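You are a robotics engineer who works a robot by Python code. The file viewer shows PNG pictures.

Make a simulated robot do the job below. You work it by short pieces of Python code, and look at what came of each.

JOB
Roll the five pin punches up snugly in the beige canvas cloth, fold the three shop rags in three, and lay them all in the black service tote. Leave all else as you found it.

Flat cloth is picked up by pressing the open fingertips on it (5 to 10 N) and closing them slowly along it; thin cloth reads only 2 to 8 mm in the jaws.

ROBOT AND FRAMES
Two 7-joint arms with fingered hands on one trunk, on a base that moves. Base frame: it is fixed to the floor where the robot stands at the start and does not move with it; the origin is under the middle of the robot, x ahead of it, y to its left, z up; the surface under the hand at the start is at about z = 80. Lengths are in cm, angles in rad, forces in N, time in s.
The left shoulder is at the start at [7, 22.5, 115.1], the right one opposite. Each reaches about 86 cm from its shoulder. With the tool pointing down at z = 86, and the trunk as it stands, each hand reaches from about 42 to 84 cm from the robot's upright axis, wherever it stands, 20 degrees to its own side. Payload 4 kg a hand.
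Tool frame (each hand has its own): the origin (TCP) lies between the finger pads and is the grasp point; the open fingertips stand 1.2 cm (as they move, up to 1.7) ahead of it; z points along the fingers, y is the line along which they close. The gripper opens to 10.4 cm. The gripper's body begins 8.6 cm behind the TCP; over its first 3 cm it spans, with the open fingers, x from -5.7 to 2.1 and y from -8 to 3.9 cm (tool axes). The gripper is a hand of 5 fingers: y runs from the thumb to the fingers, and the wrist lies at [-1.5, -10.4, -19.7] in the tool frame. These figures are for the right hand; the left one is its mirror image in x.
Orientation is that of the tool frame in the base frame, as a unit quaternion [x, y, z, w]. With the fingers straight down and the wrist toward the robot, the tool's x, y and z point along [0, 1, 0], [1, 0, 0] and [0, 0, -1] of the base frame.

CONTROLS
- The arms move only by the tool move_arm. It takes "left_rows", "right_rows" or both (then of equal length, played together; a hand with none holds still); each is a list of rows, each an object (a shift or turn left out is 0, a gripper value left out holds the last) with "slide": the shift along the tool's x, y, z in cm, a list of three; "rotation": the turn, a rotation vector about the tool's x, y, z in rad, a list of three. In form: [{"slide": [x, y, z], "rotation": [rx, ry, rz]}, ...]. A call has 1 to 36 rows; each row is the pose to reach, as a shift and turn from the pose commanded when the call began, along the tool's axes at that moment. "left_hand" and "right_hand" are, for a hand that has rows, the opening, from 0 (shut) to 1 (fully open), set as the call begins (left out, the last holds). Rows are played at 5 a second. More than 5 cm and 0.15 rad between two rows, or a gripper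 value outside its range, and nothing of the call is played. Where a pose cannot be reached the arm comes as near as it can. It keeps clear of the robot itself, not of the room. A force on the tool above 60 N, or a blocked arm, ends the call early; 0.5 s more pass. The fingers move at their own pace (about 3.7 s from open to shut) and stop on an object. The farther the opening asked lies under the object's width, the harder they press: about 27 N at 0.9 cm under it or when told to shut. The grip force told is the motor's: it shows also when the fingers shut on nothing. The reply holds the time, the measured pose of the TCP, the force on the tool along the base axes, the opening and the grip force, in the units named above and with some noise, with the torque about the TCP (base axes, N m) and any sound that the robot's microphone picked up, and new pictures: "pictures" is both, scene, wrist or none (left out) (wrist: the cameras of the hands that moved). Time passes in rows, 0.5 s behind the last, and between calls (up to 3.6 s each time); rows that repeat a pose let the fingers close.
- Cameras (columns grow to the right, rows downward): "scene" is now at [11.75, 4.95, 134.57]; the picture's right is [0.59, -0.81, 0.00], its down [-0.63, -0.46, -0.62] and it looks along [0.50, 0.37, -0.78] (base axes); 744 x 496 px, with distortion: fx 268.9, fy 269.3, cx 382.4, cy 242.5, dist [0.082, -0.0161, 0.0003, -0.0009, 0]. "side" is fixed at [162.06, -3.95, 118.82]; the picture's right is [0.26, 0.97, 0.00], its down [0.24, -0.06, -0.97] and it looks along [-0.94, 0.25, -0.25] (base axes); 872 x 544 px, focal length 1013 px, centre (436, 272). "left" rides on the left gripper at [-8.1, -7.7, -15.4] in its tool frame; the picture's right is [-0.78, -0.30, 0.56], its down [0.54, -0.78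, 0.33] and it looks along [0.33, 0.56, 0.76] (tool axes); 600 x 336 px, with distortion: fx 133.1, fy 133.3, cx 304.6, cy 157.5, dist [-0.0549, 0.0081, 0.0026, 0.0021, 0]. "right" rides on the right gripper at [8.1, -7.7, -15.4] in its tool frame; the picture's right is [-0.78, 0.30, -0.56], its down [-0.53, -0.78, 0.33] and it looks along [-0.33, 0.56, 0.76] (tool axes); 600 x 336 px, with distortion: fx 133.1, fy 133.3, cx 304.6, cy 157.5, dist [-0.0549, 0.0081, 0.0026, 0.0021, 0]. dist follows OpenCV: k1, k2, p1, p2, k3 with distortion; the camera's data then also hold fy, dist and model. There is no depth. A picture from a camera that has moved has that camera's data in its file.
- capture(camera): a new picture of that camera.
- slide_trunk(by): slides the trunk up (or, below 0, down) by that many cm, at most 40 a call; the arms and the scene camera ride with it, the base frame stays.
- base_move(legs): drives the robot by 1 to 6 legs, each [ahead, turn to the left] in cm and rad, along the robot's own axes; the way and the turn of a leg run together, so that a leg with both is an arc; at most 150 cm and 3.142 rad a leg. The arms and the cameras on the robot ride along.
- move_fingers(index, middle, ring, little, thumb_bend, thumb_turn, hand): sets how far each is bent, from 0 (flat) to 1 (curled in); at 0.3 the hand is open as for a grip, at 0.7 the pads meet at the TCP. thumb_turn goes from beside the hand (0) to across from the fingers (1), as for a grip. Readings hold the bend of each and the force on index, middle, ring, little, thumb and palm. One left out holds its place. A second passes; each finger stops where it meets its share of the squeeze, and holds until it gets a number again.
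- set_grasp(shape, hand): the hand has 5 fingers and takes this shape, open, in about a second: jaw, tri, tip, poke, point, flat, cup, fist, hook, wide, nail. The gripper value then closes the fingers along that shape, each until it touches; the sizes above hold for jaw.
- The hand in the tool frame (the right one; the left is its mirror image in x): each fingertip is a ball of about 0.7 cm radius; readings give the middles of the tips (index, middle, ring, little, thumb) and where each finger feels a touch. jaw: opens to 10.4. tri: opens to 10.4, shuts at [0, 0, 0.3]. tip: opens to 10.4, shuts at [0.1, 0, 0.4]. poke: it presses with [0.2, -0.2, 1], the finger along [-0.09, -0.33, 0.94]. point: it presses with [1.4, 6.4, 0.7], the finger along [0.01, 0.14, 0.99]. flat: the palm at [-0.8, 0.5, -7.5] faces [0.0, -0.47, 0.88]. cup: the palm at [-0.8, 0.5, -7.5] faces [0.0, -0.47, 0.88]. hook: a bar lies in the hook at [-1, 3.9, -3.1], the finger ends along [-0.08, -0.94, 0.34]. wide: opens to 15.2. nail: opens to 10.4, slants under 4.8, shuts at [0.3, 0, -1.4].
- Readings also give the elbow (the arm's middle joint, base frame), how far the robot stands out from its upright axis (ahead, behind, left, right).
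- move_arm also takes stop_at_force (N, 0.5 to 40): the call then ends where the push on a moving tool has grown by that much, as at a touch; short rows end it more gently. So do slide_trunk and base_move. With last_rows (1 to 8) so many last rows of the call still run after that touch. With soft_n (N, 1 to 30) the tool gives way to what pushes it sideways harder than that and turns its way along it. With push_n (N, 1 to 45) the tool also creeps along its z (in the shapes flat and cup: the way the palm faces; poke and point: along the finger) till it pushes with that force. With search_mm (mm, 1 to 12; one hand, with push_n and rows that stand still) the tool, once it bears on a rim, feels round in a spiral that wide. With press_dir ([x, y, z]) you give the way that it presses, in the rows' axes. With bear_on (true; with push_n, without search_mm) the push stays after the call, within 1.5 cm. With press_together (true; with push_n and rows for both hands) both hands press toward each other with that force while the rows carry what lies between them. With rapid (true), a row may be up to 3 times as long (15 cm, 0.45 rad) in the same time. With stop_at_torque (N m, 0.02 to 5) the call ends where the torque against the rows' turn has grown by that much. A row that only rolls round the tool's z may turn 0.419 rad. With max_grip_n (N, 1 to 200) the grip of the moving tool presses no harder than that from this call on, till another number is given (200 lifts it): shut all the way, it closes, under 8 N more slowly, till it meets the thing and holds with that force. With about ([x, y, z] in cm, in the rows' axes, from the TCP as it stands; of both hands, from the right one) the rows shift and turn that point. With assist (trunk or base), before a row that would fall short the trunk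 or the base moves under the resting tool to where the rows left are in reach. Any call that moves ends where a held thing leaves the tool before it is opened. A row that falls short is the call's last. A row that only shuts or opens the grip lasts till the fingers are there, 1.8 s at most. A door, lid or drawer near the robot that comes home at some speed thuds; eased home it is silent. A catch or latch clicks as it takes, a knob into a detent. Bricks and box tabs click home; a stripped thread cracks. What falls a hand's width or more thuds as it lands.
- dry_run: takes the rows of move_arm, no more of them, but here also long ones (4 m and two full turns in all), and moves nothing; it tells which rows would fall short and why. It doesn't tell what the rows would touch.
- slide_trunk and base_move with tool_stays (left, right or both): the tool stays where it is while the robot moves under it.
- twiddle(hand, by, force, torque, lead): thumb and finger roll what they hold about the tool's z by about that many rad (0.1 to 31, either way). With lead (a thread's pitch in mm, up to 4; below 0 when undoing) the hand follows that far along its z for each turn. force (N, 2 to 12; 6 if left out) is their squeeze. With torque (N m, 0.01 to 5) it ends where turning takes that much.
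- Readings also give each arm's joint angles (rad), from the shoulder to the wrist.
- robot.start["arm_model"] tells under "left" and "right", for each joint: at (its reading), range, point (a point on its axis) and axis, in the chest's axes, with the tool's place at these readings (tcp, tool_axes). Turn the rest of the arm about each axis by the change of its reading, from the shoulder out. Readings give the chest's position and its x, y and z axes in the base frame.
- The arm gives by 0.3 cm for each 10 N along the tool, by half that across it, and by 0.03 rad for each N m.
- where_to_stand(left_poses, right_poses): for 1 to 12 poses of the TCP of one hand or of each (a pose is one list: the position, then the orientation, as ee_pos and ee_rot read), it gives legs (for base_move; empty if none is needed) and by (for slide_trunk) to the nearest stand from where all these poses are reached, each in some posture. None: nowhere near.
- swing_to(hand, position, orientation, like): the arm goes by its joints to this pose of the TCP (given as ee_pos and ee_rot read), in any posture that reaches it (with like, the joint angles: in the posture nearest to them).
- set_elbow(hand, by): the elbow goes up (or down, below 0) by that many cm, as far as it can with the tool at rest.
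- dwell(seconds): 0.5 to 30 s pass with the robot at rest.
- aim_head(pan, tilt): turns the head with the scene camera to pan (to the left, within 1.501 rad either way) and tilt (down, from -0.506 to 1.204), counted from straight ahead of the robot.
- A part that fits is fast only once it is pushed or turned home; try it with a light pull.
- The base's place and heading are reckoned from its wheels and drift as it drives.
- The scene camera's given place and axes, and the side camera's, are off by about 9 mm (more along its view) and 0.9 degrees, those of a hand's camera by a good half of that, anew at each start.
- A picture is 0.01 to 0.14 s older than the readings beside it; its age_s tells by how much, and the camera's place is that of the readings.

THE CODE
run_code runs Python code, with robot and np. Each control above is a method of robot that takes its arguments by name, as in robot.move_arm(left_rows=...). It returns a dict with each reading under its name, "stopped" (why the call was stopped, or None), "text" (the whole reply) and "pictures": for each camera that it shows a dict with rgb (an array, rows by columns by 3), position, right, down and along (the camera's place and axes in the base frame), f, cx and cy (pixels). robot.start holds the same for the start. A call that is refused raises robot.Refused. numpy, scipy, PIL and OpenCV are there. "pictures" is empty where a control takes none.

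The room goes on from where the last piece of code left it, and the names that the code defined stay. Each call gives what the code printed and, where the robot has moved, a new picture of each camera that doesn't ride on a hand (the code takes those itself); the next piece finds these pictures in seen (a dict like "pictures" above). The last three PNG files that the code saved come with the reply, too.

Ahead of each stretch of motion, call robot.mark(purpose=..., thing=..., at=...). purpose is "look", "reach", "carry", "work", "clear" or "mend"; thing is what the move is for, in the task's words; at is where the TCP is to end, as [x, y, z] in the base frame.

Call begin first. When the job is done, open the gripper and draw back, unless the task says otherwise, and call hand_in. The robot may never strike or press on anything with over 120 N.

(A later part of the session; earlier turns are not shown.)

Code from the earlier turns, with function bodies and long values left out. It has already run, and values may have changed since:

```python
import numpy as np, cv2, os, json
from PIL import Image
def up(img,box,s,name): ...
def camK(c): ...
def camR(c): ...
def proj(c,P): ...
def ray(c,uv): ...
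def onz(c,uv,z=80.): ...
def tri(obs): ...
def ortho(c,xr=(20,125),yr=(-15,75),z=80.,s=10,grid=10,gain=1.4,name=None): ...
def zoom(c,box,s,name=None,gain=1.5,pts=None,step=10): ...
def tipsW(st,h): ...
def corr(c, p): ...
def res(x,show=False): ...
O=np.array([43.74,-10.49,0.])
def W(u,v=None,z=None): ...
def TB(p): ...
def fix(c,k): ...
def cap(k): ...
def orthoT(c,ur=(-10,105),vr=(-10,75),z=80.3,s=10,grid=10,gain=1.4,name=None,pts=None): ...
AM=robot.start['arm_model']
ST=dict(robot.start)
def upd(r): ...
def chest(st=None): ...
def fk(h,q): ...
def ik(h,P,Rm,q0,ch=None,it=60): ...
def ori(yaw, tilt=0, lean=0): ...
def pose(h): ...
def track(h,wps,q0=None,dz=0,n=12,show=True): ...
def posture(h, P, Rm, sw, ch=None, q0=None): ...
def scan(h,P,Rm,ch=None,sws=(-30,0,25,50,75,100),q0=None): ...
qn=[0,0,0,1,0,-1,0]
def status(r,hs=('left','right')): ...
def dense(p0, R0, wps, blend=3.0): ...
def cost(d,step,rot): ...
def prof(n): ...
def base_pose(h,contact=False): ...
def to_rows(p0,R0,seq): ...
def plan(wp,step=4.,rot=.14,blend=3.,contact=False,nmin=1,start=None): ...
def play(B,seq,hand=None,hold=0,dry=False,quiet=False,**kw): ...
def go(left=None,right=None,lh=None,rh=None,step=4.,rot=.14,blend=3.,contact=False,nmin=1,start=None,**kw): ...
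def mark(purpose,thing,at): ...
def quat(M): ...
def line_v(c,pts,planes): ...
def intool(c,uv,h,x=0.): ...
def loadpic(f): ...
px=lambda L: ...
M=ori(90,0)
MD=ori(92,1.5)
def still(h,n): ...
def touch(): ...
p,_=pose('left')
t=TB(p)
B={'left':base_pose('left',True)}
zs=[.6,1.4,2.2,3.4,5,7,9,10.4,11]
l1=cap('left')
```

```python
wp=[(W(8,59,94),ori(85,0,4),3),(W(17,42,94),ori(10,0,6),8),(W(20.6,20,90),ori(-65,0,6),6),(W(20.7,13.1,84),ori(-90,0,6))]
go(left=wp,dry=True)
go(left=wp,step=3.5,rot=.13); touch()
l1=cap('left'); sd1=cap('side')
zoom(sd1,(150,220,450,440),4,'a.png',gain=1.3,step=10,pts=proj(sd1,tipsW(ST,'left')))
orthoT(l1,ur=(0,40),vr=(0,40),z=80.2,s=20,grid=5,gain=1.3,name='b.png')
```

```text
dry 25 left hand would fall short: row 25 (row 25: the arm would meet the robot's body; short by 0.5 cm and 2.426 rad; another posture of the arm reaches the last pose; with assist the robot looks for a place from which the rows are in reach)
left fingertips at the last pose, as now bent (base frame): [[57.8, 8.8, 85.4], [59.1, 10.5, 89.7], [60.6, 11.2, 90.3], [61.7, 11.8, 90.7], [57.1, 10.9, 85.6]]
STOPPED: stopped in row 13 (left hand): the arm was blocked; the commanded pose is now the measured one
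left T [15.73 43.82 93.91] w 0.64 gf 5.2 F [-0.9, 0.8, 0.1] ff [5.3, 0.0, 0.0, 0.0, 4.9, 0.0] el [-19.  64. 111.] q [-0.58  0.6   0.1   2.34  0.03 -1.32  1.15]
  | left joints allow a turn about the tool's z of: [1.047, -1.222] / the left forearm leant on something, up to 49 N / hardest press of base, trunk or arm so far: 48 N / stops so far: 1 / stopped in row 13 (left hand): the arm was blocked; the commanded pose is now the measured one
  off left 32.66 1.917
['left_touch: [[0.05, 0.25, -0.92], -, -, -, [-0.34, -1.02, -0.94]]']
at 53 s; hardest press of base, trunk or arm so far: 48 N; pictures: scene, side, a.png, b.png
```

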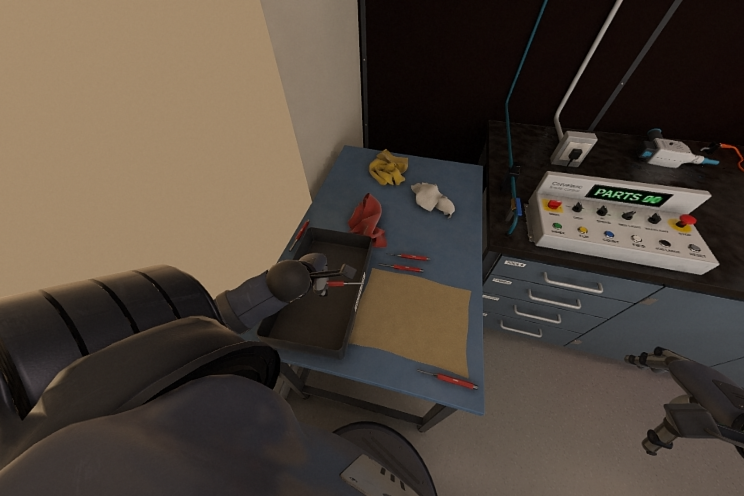

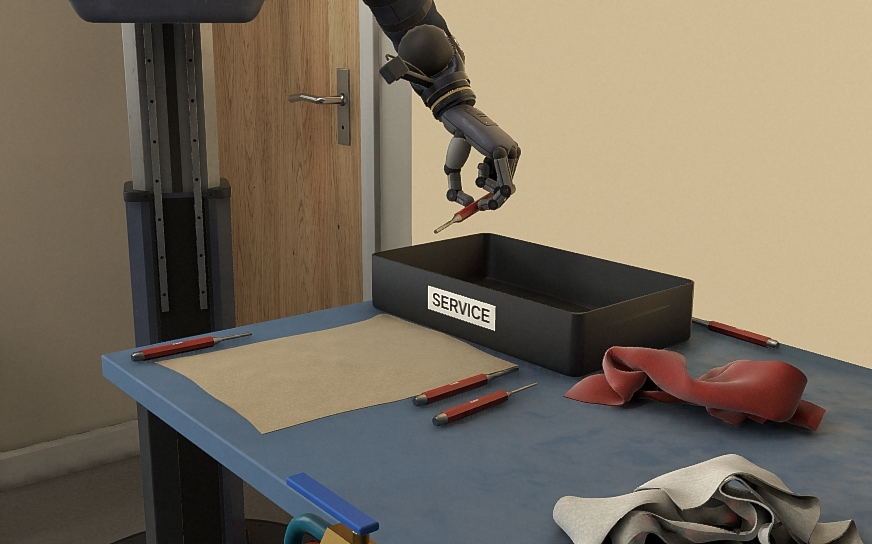

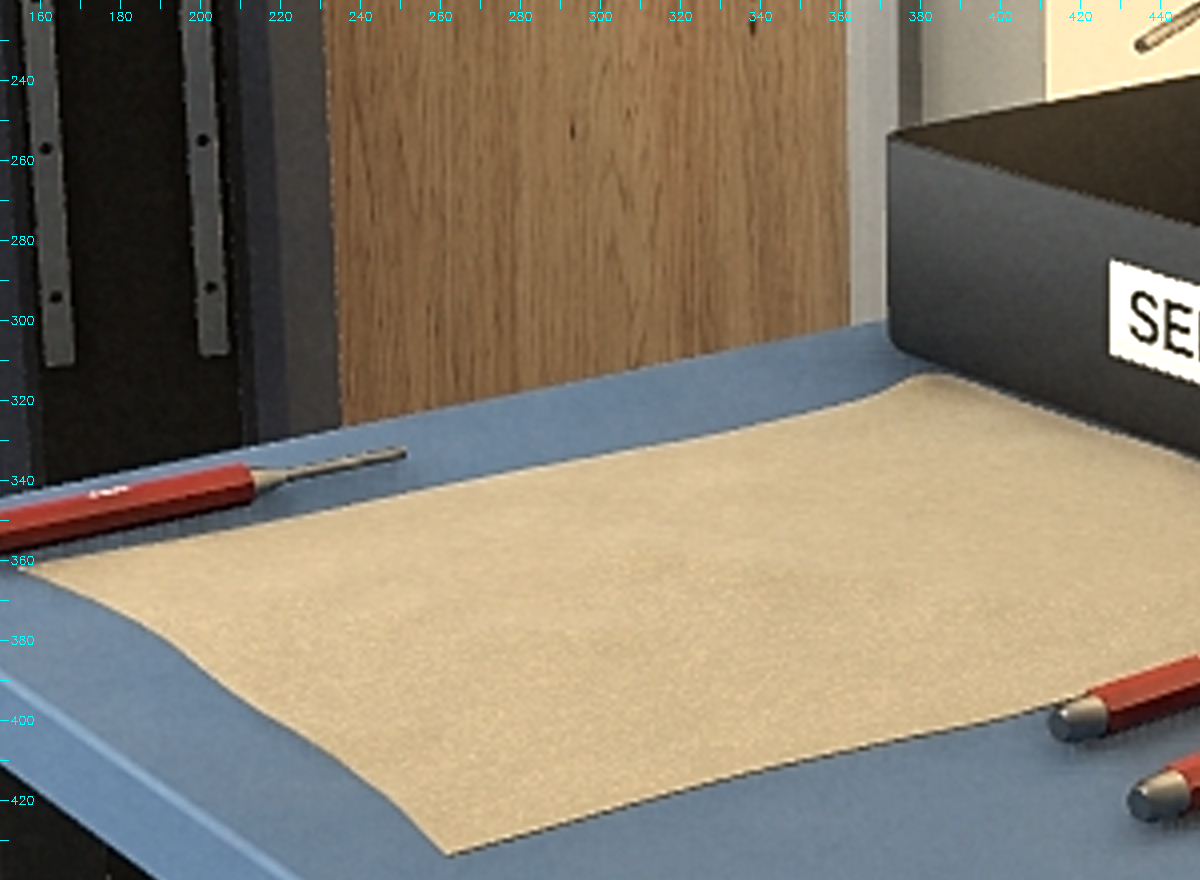

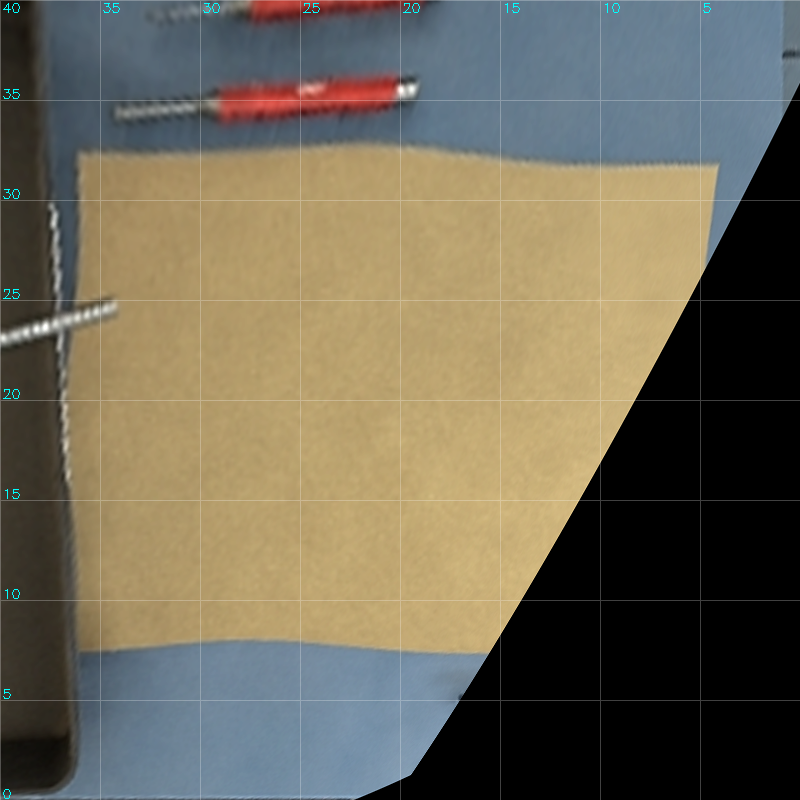

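```python
qprev=[-0.62,0.26,0.54,2.17,-0.13,-1.77,1.63]
track('left',[(W(8,59,94),ori(85,0,4)),(W(15.7,43.8,93.9),ori(19,0,6))],q0=qprev)
print(ST['left_joint angles'],ST['chest position'])
def swingsim(h,q1,q0=None,n=8,extra=None):
    q0=np.array(ST[h+'_joint angles'] if q0 is None else q0); cp,cR=chest()
    for s in np.linspace(0,1,n+1):
        t,Rr,pts,_=fk(h,q0+(q1-q0)*s); Rw=cR@Rr; P=cR@t+cp
        print('  tcp',TB(P).round(1),'el',TB(cR@pts[3]+cp).round(0),'z',(TB(O+Rw[:,2])).round(2),'' if extra is None else TB(P+Rw@extra).round(1))
Pt=W(20.7,13.1,87.5); Mt=ori(-90,0,6)
for sw in (20,40):
    o=posture('left',Pt,Mt,sw); print(sw,o[0].round(2),o[3]); swingsim('left',o[0],extra=np.array([-9,0,2.5]))
```

```text
left [ 8. 59. 94.] err 0.0 q [-0.61  0.27  0.43  2.33 -0.21 -1.82  1.63] elbow [-25.  56. 108.] wrist [  4.  49. 114.] maxv 57
left [15.7 43.8 93.9] err 0.0 q [-0.59  0.62  0.09  2.34  0.02 -1.3   1.18] elbow [-19.  64. 112.] wrist [  5.  44. 113.] maxv 64
[-0.576, 0.595, 0.098, 2.34, 0.026, -1.325, 1.15] [8.14, -0.14, 135.16]
20 [ 0.32  0.2  -0.3   1.45  0.85 -1.37 -0.89] 0.6022793713391473
  tcp [15.7 43.9 93.9] el [-19.  64. 111.] z [ 0.02 -0.09 -1.  ] [18.9 35.2 92.3]
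  tcp [15.8 41.7 90.7] el [-17.  61. 109.] z [-0.11 -0.06 -0.99] [17.1 32.7 88.6]
  tcp [16.  38.8 88.2] el [-15.  59. 107.] z [-0.21 -0.02 -0.98] [15.3 29.7 86. ]
  tcp [16.4 35.3 86.4] el [-13.  56. 106.] z [-0.27  0.02 -0.96] [13.5 26.6 84.4]
  tcp [17.  31.4 85.3] el [-11.  54. 105.] z [-0.3   0.06 -0.95] [12.  23.6 83.8]
  tcp [17.8 27.1 84.9] el [ -8.  51. 104.] z [-0.29  0.08 -0.95] [11.  20.8 83.8]
  tcp [18.7 22.6 85.1] el [ -6.  48. 104.] z [-0.25  0.09 -0.96] [10.5 18.2 84.3]
  tcp [19.7 17.9 86. ] el [ -3.  45. 104.] z [-0.18  0.06 -0.98] [10.7 15.7 85. ]
  tcp [20.7 13.1 87.5] el [ -0.  42. 105.] z [-0.1   0.   -0.99] [11.5 13.1 86. ]
40 [ 0.42  0.4  -0.6   1.45  1.06 -1.17 -0.75] 0.8039426453278854
  tcp [15.7 43.9 93.9] el [-19.  64. 111.] z [ 0.02 -0.09 -1.  ] [18.9 35.2 92.3]
  tcp [15.7 40.1 90.7] el [-16.  62. 109.] z [-0.11 -0.08 -0.99] [16.7 31.  88.8]
  tcp [15.8 36.1 88.3] el [-14.  60. 108.] z [-0.21 -0.06 -0.98] [14.4 27.  86.6]
  tcp [16.  31.9 86.7] el [-11.  58. 107.] z [-0.27 -0.03 -0.96] [12.4 23.4 85.4]
  tcp [16.4 27.8 85.9] el [ -8.  56. 106.] z [-0.29  0.01 -0.96] [10.8 20.4 84.9]
  tcp [17.1 23.8 85.6] el [ -5.  53. 106.] z [-0.28  0.04 -0.96] [ 9.8 18.  84.9]
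  tcp [18.  20.  85.8] el [ -2.  51. 106.] z [-0.24  0.05 -0.97] [ 9.5 16.1 85.1]
  tcp [19.2 16.4 86.5] el [  1.  49. 107.] z [-0.18  0.03 -0.98] [10.1 14.5 85.5]
  tcp [20.7 13.1 87.5] el [  4.  47. 108.] z [-0.1   0.   -0.99] [11.5 13.1 86. ]
at 53 s; hardest press of base, trunk or arm so far: 48 N; pictures: none, as the robot has not moved
```

```python
def predict(seq,q0=None,verbose=False,ch=None):
    out={}
    for h,s in seq.items():
        q=np.array((q0 or {}).get(h,ST[h+'_joint angles']),float); rg=np.array(AM[h]['range']); E=[];Wr=[];err=0;mg=9;Q=[]
        for p,M in s:
            q,e,er,pts=ik(h,p,M,q,ch); err=max(err,e,er*30); E.append(TB(pts[3])); Wr.append(TB(pts[5])); Q.append(q.copy()); mg=min(mg,np.min(np.r_[q-rg[:,0],rg[:,1]-q]))
        E=np.array(E); out[h]=dict(q=q,err=err,E=E,Wr=np.array(Wr),mg=mg,Q=np.array(Q))
        if verbose: print(' pred',h,'n',len(s),'err %.1f margin %.2f'%(err,mg),'q',q.round(2),'elbow end',E[-1].round(0),'min',E.min(0).round(0),'max',E.max(0).round(0))
    return out
def room_ok(pr):
    for h,d in pr.items():
        if d['E'][:,1].max()>max(61,TB(ST[h+'_elbow'])[1]+.3): return h+' elbow near wall'
        if d['err']>.8: return h+' falls short in model'
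    return None
_play=play
def play(B,seq,hand=None,hold=0,dry=False,gate=True,**kw):
    if gate or dry:
        pr=predict(seq,verbose=dry); why=room_ok(pr)
        n=len(next(iter(seq.values()))); idx=np.unique(np.linspace(0,n-1,min(n,36)).round().astype(int))
        t=robot.dry_run(**{h+'_rows':to_rows(*B[h],[seq[h][i] for i in idx]) for h in seq})['text'].split('\n')[0]
        if dry: print(' dry:',why,'|',t[:400]); return pr
        if why or 'every row is in reach' not in t:
            predict(seq,verbose=True); raise RuntimeError('not played: %s | %s'%(why,t[:500]))
    r=_play(B,seq,hand,hold,**kw)
    return r
for wp in ([(W(21,24,94),ori(5,0,6),6),(W(20.7,13.1,85),ori(-90,0,6))],
           [(W(26,28,94),ori(-10,0,6),6),(W(20.7,13.1,85),ori(-90,0,6))],
           [(W(20,24,93),ori(19,0,6),6),(W(20.7,13.1,85),ori(-90,0,6))]):
    go(left=wp,dry=True)
Pt=W(20.7,13.1,94)
o=posture('left',Pt,Mt,25); print(o[0].round(2),o[3]); swingsim('left',o[0],extra=np.array([-9,0,2.5]))
```

```text
pred left n 18 err 0.0 margin 0.18 q [ 0.55  0.52 -0.91  1.38  1.25 -0.94 -0.71] elbow end [  7.  49. 111.] min [-17.  49. 105.] max [  7.  63. 111.]
 dry: None | every row is in reach
 pred left n 16 err 0.0 margin 0.20 q [ 0.53  0.5  -0.87  1.38  1.22 -0.97 -0.72] elbow end [  7.  49. 110.] min [-17.  49. 108.] max [  7.  63. 111.]
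 dry: None | every row is in reach
 pred left n 20 err 0.0 margin 0.18 q [ 0.57  0.53 -0.94  1.38  1.26 -0.92 -0.71] elbow end [  8.  49. 111.] min [-17.  49. 103.] max [  8.  62. 111.]
 dry: None | every row is in reach
[ 0.38  0.28 -0.35  1.61  0.91 -1.46 -0.72] 0.5448985323638385
  tcp [15.7 43.9 93.9] el [-19.  64. 111.] z [ 0.02 -0.09 -1.  ] [18.9 35.2 92.3]
  tcp [15.9 41.1 91.5] el [-17.  62. 109.] z [-0.1  -0.07 -0.99] [17.2 32.  89.5]
  tcp [16.2 37.7 89.7] el [-15.  59. 107.] z [-0.2  -0.05 -0.98] [15.5 28.6 87.8]
  tcp [16.7 33.9 88.8] el [-12.  57. 106.] z [-0.26 -0.01 -0.97] [13.9 25.2 87.1]
  tcp [17.3 29.9 88.5] el [ -9.  54. 105.] z [-0.29  0.02 -0.96] [12.4 22.  87.2]
  tcp [18.1 25.7 89. ] el [ -7.  52. 105.] z [-0.28  0.05 -0.96] [11.4 19.3 88. ]
  tcp [19.  21.5 90.1] el [ -4.  49. 105.] z [-0.24  0.06 -0.97] [10.8 17.  89.3]
  tcp [19.8 17.3 91.8] el [ -1.  47. 105.] z [-0.18  0.05 -0.98] [10.8 15.  90.8]
  tcp [20.7 13.1 94. ] el [  2.  44. 106.] z [-0.1   0.   -0.99] [11.5 13.1 92.5]
at 53 s; hardest press of base, trunk or arm so far: 48 N; pictures: scene, side
```

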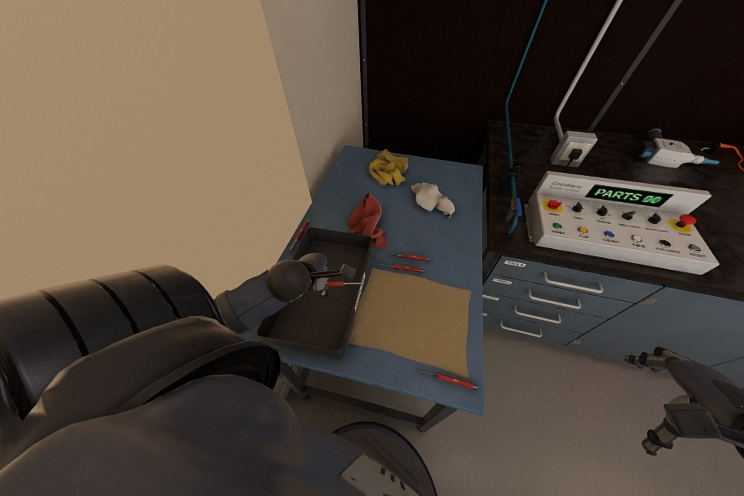

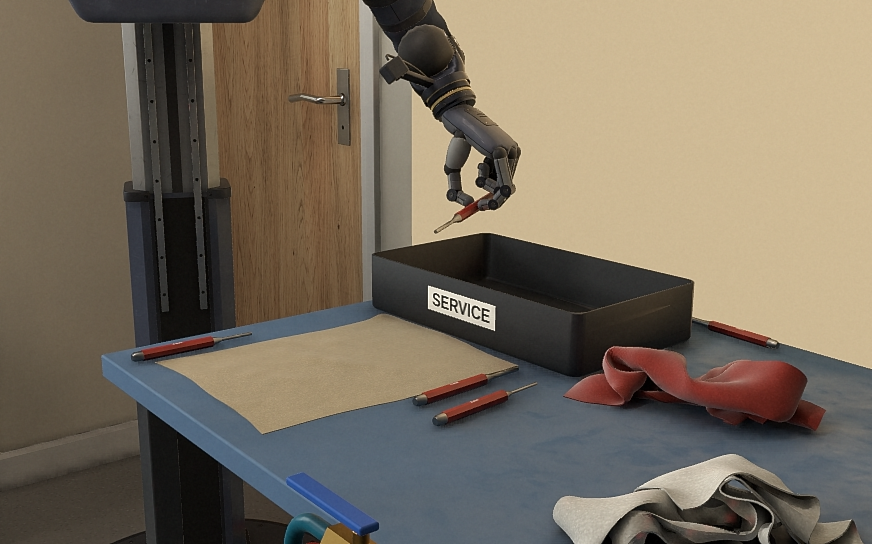

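```python
mark('carry','pin punch',W(20.7,13.1,79.7))
wp=[(W(23,25,93),ori(17,0,6),6),(W(20.7,13.1,84),ori(-90,0,6))]
pr=go(left=wp,dry=True); print(pr['left']['E'][:,1].round(1))
go(left=wp,step=3.5,rot=.13); touch()
l1=cap('left'); sd1=cap('side')
zoom(sd1,(150,220,450,440),4,'a.png',gain=1.3,step=10,pts=proj(sd1,tipsW(ST,'left')))
orthoT(l1,ur=(0,40),vr=(0,40),z=80.2,s=20,grid=5,gain=1.3,name='b.png')
```

```text
pred left n 20 err 0.0 margin 0.19 q [ 0.56  0.51 -0.94  1.34  1.27 -0.91 -0.73] elbow end [  7.  49. 111.] min [-17.  49. 104.] max [  7.  62. 111.]
 dry: None | every row is in reach
[62.3 59.7 56.8 53.8 50.9 49.8 50.7 51.7 52.6 53.4 54.  54.3 54.4 54.2 53.8 53.  51.9 50.5 49.3 48.6]
left T [20.65 13.17 84.03] w 0.64 gf 6.2 F [0.1, 0.4, -1.2] ff [5.3, 0.1, 0.0, 0.0, 4.9, 0.1] el [  7.  49. 110.] q [ 0.54  0.5  -0.9   1.34  1.24 -0.94 -0.74]
  | left joints allow a turn about the tool's z of: [1.396, -2.269] / the left forearm leant on something, up to 9 N / hardest press of base, trunk or arm so far: 48 N / stops so far: 1
['left_touch: [[-0.01, 0.24, -0.91], -, -, -, [-0.27, -1.06, -1.02]]']
at 58 s; hardest press of base, trunk or arm so far: 48 N; pictures: scene, side, a.png, b.png
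```

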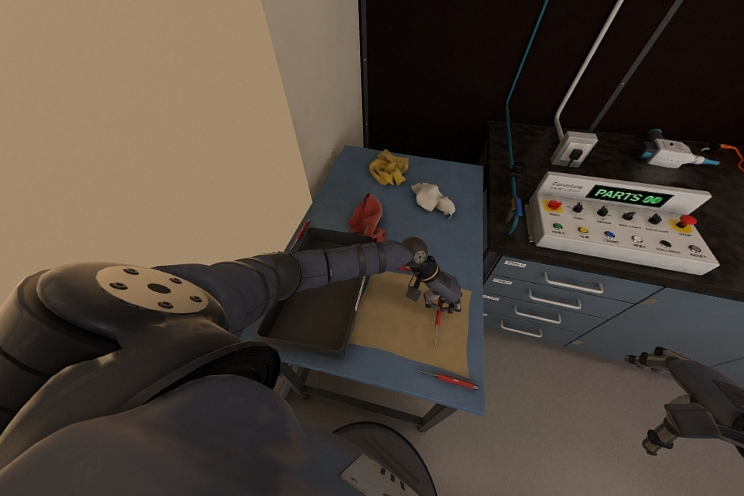

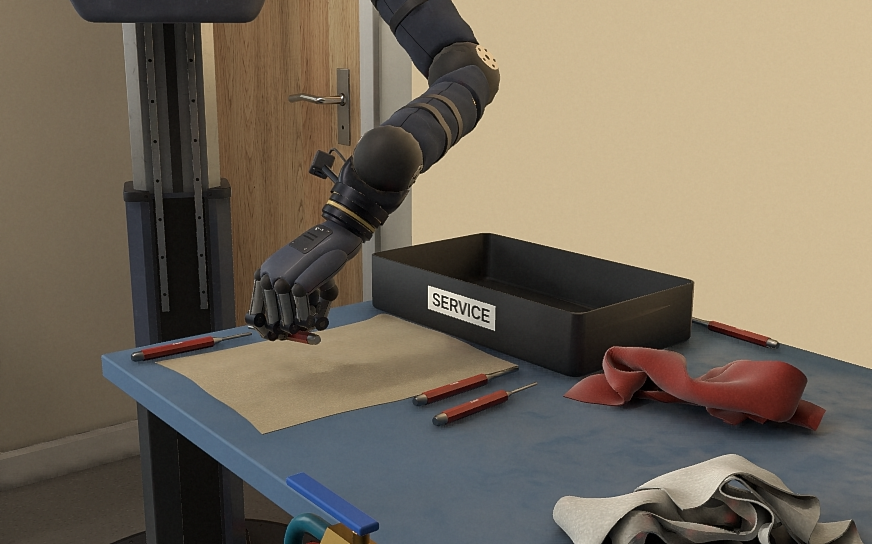

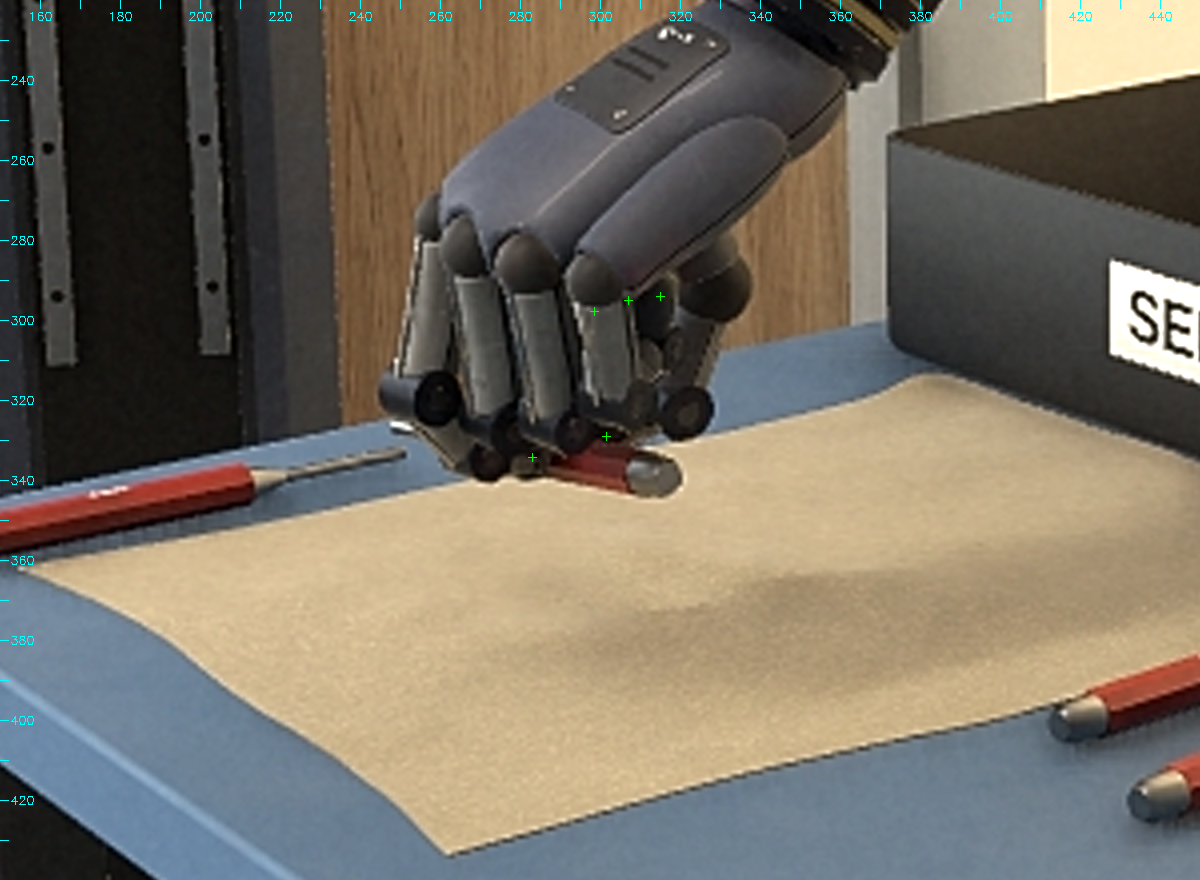

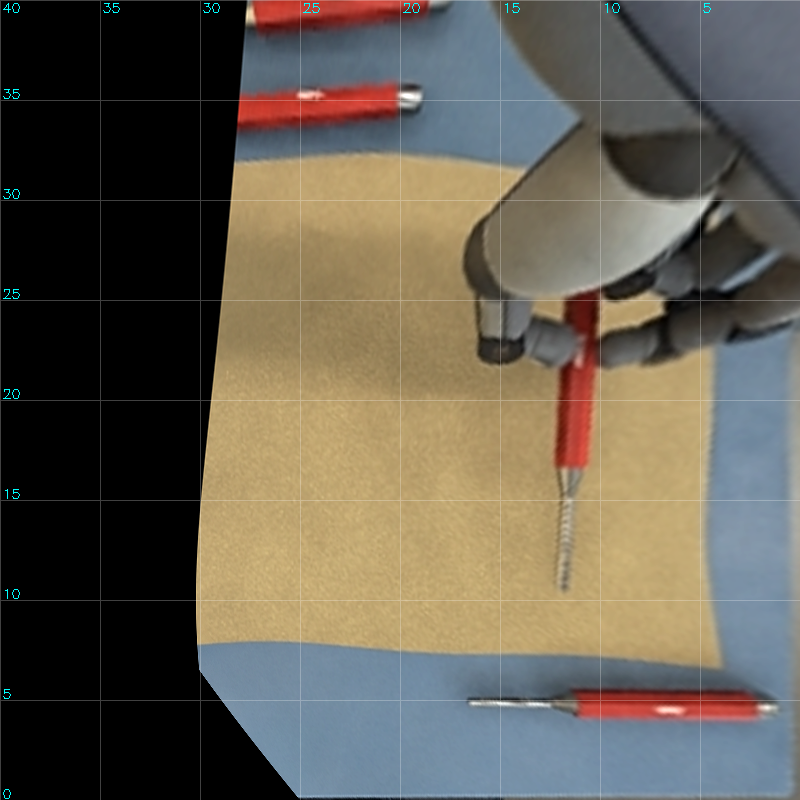

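```python
Mp=ori(-90,0,1)
go(left=[(W(20.7,12.7,79.7),Mp)],step=1.5); touch()
mark('clear','pin punch',W(22,15,88))
status(robot.move_arm(**still('left',2),left_hand=0.2),('left',)); touch()
go(left=[(W(20.7,12.7,83),Mp,2),(W(22,15,89),ori(-80))])
s1=cap('scene'); l1=cap('left'); sd1=cap('side')
zoom(sd1,(150,280,450,440),4,'a.png',gain=1.3,step=10)
orthoT(l1,ur=(0,40),vr=(0,40),z=80.75,s=20,grid=5,gain=1.3,name='b.png')
print('E',TB(tri([(sd1,(709,324.5)),(loadpic('pics/009_left.json'),(322,196))])[0]))
for dz in (-8,-10):
    ch=(chest()[0]+[0,0,dz],chest()[1])
    o={'left':ik('left',*pose('left'),ST['left_joint angles'],ch)[0]}
    B,seq,n=plan({'left':[(W(30,35,95),ori(-10),8),(W(41,62,93),ori(88),4),(W(41.2,64.6,86),ori(89),2),(W(41.2,64.6,79.4),ori(89))]})
    pr=predict(seq,q0=o,verbose=True,ch=ch); print(pr['left']['E'][:,1].round(0))
```

```text
left T [20.76 12.75 79.66] w 0.64 gf 5.6 F [-0.7, 1.0, -0.7] ff [6.2, 0.0, 0.1, 0.0, 6.2, 0.0] el [  6.  47. 109.] q [ 0.5   0.44 -0.92  1.25  1.16 -0.81 -0.81]
  | left joints allow a turn about the tool's z of: [1.222, -1.745] / hardest press of base, trunk or arm so far: 48 N / stops so far: 1
['left_touch: [[-0.09, 0.17, -0.83], -, -, -, [-0.13, -0.95, -0.99]]']
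left T [20.76 12.74 79.7 ] w 2.06 gf 0.0 F [-1.1, 0.4, -0.8] ff [0.0, 0.1, 0.1, 0.1, 0.0, 0.0] el [  6.  47. 109.] q [ 0.5   0.45 -0.92  1.25  1.16 -0.81 -0.81]
  | left joints allow a turn about the tool's z of: [1.222, -1.745] / hardest press of base, trunk or arm so far: 48 N / stops so far: 1
[]
left T [21.94 15.06 89.05] w 2.06 gf 0.1 F [-0.7, 0.6, 0.9] ff [0.0, 0.0, 0.0, 0.0, 0.1, 0.1] el [  6.  53. 111.] q [ 0.5   0.62 -0.86  1.62  1.   -0.92 -0.37]
  | left joints allow a turn about the tool's z of: [2.793, -2.269] / hardest press of base, trunk or arm so far: 48 N / stops so far: 1
E [34.703 66.061 79.417]
 pred left n 26 err 0.0 margin 0.19 q [ 0.63  0.69 -0.31  0.69  0.1  -1.4   1.72] elbow end [ 10.  54. 107.] min [  3.  54. 106.] max [ 10.  64. 110.]
[55. 56. 58. 59. 61. 62. 63. 63. 64. 64. 64. 64. 64. 64. 63. 63. 62. 62. 61. 60. 59. 58. 57. 56. 55. 54.]
 pred left n 26 err 0.0 margin 0.15 q [ 0.62  0.73 -0.33  0.78  0.15 -1.47  1.73] elbow end [  9.  55. 106.] min [  3.  55. 104.] max [  9.  65. 109.]
[55. 57. 58. 60. 61. 62. 63. 63. 64. 64. 65. 65. 64. 64. 64. 63. 63. 62. 62. 61. 60. 59. 58. 57. 56. 55.]
at 62 s; hardest press of base, trunk or arm so far: 48 N; pictures: scene, side, a.png, b.png
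```

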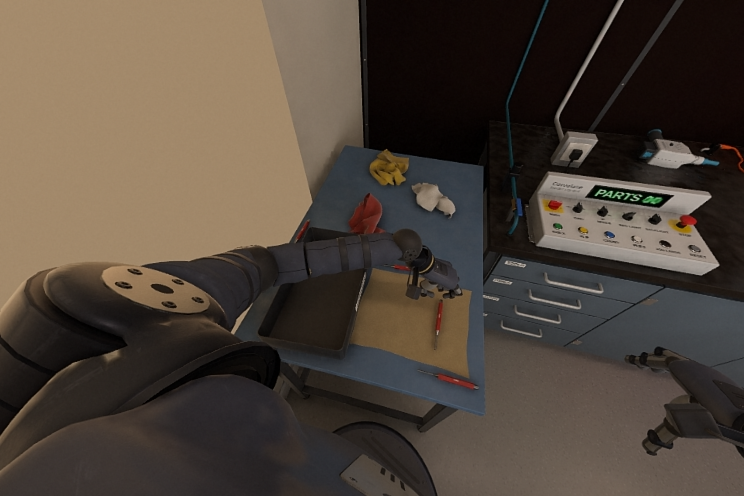

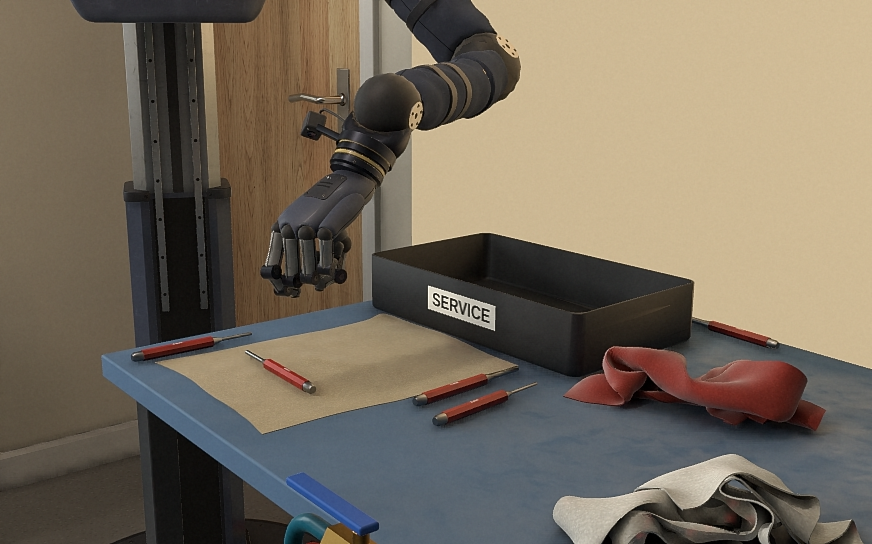

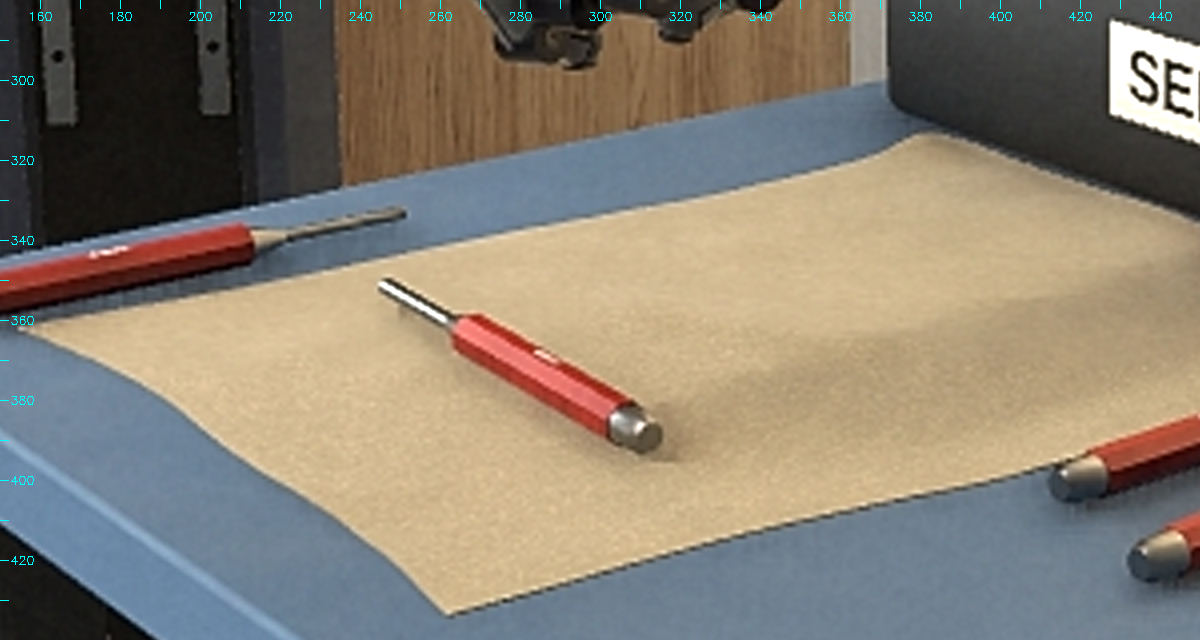

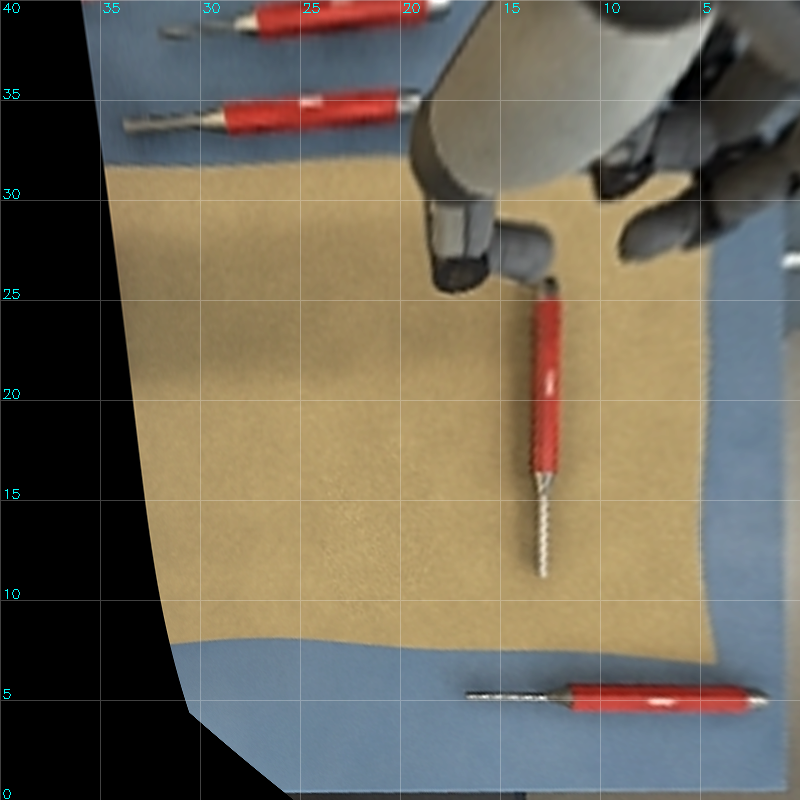

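```python
Pt=W(41.6,63,100); Mt=ori(89,0,-3)
o=posture('left',Pt,Mt,5); print(o[0].round(2),o[3]); swingsim('left',o[0],extra=np.array([0,6,-3.8]))
ch=(chest()[0]+[0,0,-10],chest()[1])
B,seq,n=plan({'left':[(W(41.5,64.6,86),Mt,2),(W(41.5,64.6,79.3),Mt)]},start={'left':(Pt-[0,0,10],Mt)})
pr=predict(seq,q0={'left':o[0]},verbose=True,ch=ch)
B,seq,n=plan({'left':[(W(41.5,64.6,86),Mt,2),(W(41,60,92),Mt,3),(W(34,28,93),ori(40),6),(W(19,14,84),ori(-90))]},start={'left':(W(41.5,64.6,79.3),Mt)})
pr=predict(seq,q0={'left':pr['left']['q']},verbose=True,ch=ch); print(pr['left']['E'][:,1].round(0))
```

```text
[ 0.68  0.53  0.23  1.01 -0.41 -1.75  1.32] 0.26044565242507334
  tcp [22.  15.1 89.1] el [  6.  53. 111.] z [-0. -0. -1.] [23.   9.2 92.9]
  tcp [29.8 19.4 90.7] el [  7.  52. 112.] z [ 0.01  0.09 -1.  ] [32.5 13.8 94.1]
  tcp [36.4 24.9 92.8] el [  8.  52. 112.] z [-0.01  0.14 -0.99] [40.8 20.3 95.9]
  tcp [41.4 31.2 95. ] el [  8.  51. 113.] z [-0.05  0.15 -0.99] [47.2 28.5 98.1]
  tcp [44.8 38.1 97. ] el [  9.  51. 113.] z [-0.09  0.13 -0.99] [ 51.1  37.7 100.2]
  tcp [46.3 45.2 98.6] el [  9.  51. 113.] z [-0.1   0.08 -0.99] [ 52.2  47.1 102. ]
  tcp [46.2 51.9 99.6] el [ 10.  50. 114.] z [-0.1   0.03 -0.99] [ 50.8  56.  103.1]
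  tcp [ 44.5  57.9 100.1] el [ 10.  50. 114.] z [-0.07  0.   -1.  ] [ 47.1  63.5 103.7]
  tcp [ 41.6  63.  100. ] el [ 10.  50. 114.] z [-0.05  0.   -1.  ] [ 41.9  69.  103.8]
 pred left n 3 err 0.0 margin 0.36 q [ 0.69  0.51  0.23  0.65 -0.42 -1.43  1.48] elbow end [ 11.  49. 104.] min [ 10.  49. 104.] max [ 11.  50. 104.]
 pred left n 29 err 0.0 margin 0.06 q [ 0.39  0.49 -0.59  1.76  0.96 -1.24 -0.57] elbow end [ 4. 50. 98.] min [-1. 40. 95.] max [ 10.  51. 104.]
[50. 50. 50. 49. 48. 46. 45. 44. 43. 42. 41. 40. 40. 41. 43. 44. 45. 46. 47. 48. 49. 50. 51. 51. 51. 51. 51. 50. 50.]
at 62 s; hardest press of base, trunk or arm so far: 48 N; pictures: none, as the robot has not moved
```

```python
def swing(h,P,M,sw=None,q=None):
    if q is None: q=posture(h,P,M,sw,q0=qn)[0]
    return status(robot.swing_to(hand=h,position=[float(x) for x in P],orientation=quat(M),like=[float(x) for x in q]),(h,))
mark('reach','second pin punch behind the tote',W(41.5,64.6,79.3))
swing('left',Pt,Mt,5)
status(robot.slide_trunk(by=-10),('left',))
l1=cap('left')
a=orthoT(l1,ur=(28,52),vr=(54,70),z=80.6,s=36,grid=2,gain=1.6);b=orthoT(l1,ur=(28,52),vr=(54,70),z=87.35,s=36,grid=2,gain=2)
Image.fromarray(np.hstack([a,b])).save('a.png')
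```

```text
left T [41.58 63.07 99.95] w 2.06 gf 0.0 F [-0.3, 0.9, 0.8] ff [0.1, 0.0, 0.1, 0.1, 0.0, 0.1] el [ 10.  50. 114.] q [ 0.67  0.53  0.23  1.01 -0.4  -1.75  1.33]
  | hardest press of base, trunk or arm so far: 48 N / stops so far: 1
left T [41.61 63.1  90.08] w 2.06 gf 0.1 F [-1.0, 1.2, 0.9] ff [0.0, 0.1, 0.1, 0.1, 0.0, 0.0] el [ 11.  50. 104.] q [ 0.68  0.53  0.23  1.01 -0.41 -1.75  1.32]
  | hardest press of base, trunk or arm so far: 48 N / stops so far: 1
at 66 s; hardest press of base, trunk or arm so far: 48 N; pictures: scene, side, a.png
```

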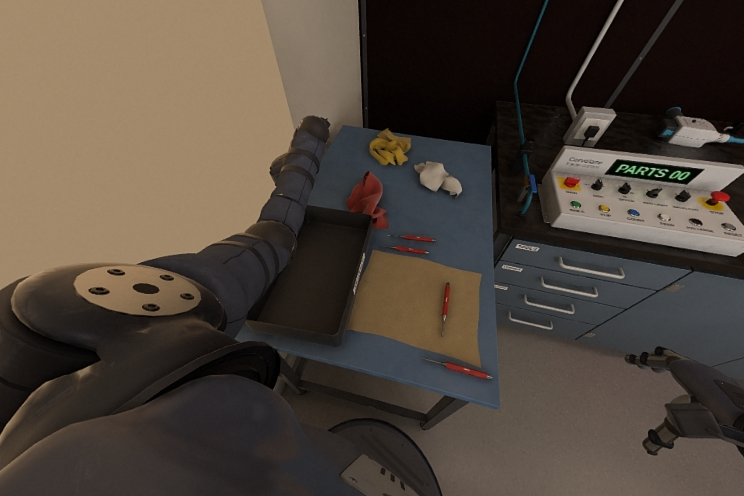

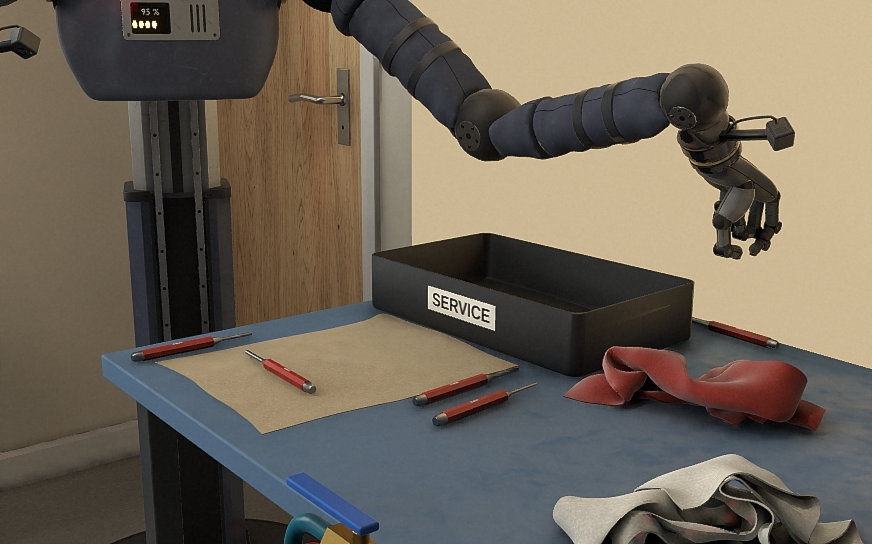

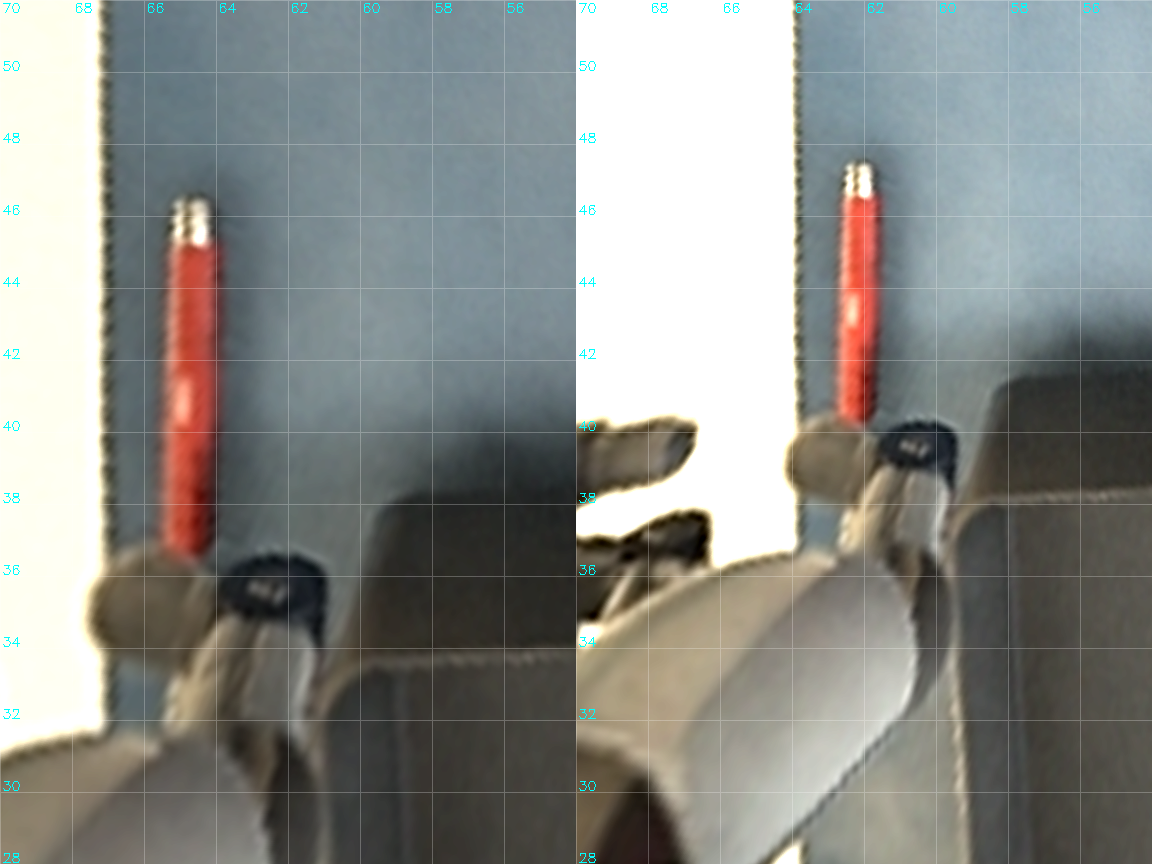

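```python
ME=ori(88.7,-1,0)
go(left=[(W(40.3,64.65,86),ME,2),(W(40.15,64.65,82),ME)],step=3)
go(left=[(W(40.15,64.65,79.35),ME)],step=.7,stop_at_force=6); touch()
l1=cap('left')
zoom(l1,(260,130,380,220),9,'a.png',gain=1.8,step=10,pts=proj(l1,tipsW(ST,'left')))
```

```text
left T [40.1  64.55 81.9 ] w 2.06 gf 0.0 F [-0.6, 1.3, 1.0] ff [0.0, 0.0, 0.0, 0.0, 0.0, 0.0] el [  8.  50. 102.] q [ 0.54  0.5   0.28  0.96 -0.4  -1.55  1.44]
  | left joints allow a turn about the tool's z of: [2.443, -0.524] / hardest press of base, trunk or arm so far: 48 N / stops so far: 1
left T [40.14 64.64 79.38] w 2.06 gf 0.1 F [-1.7, 1.1, 0.3] ff [0.3, 0.1, 0.0, 0.1, 0.0, 0.0] el [  8.  50. 102.] q [ 0.55  0.49  0.27  0.87 -0.41 -1.47  1.48]
  | left joints allow a turn about the tool's z of: [2.443, -0.349] / hardest press of base, trunk or arm so far: 48 N / stops so far: 1
[]
at 69 s; hardest press of base, trunk or arm so far: 48 N; pictures: scene, side, a.png
```

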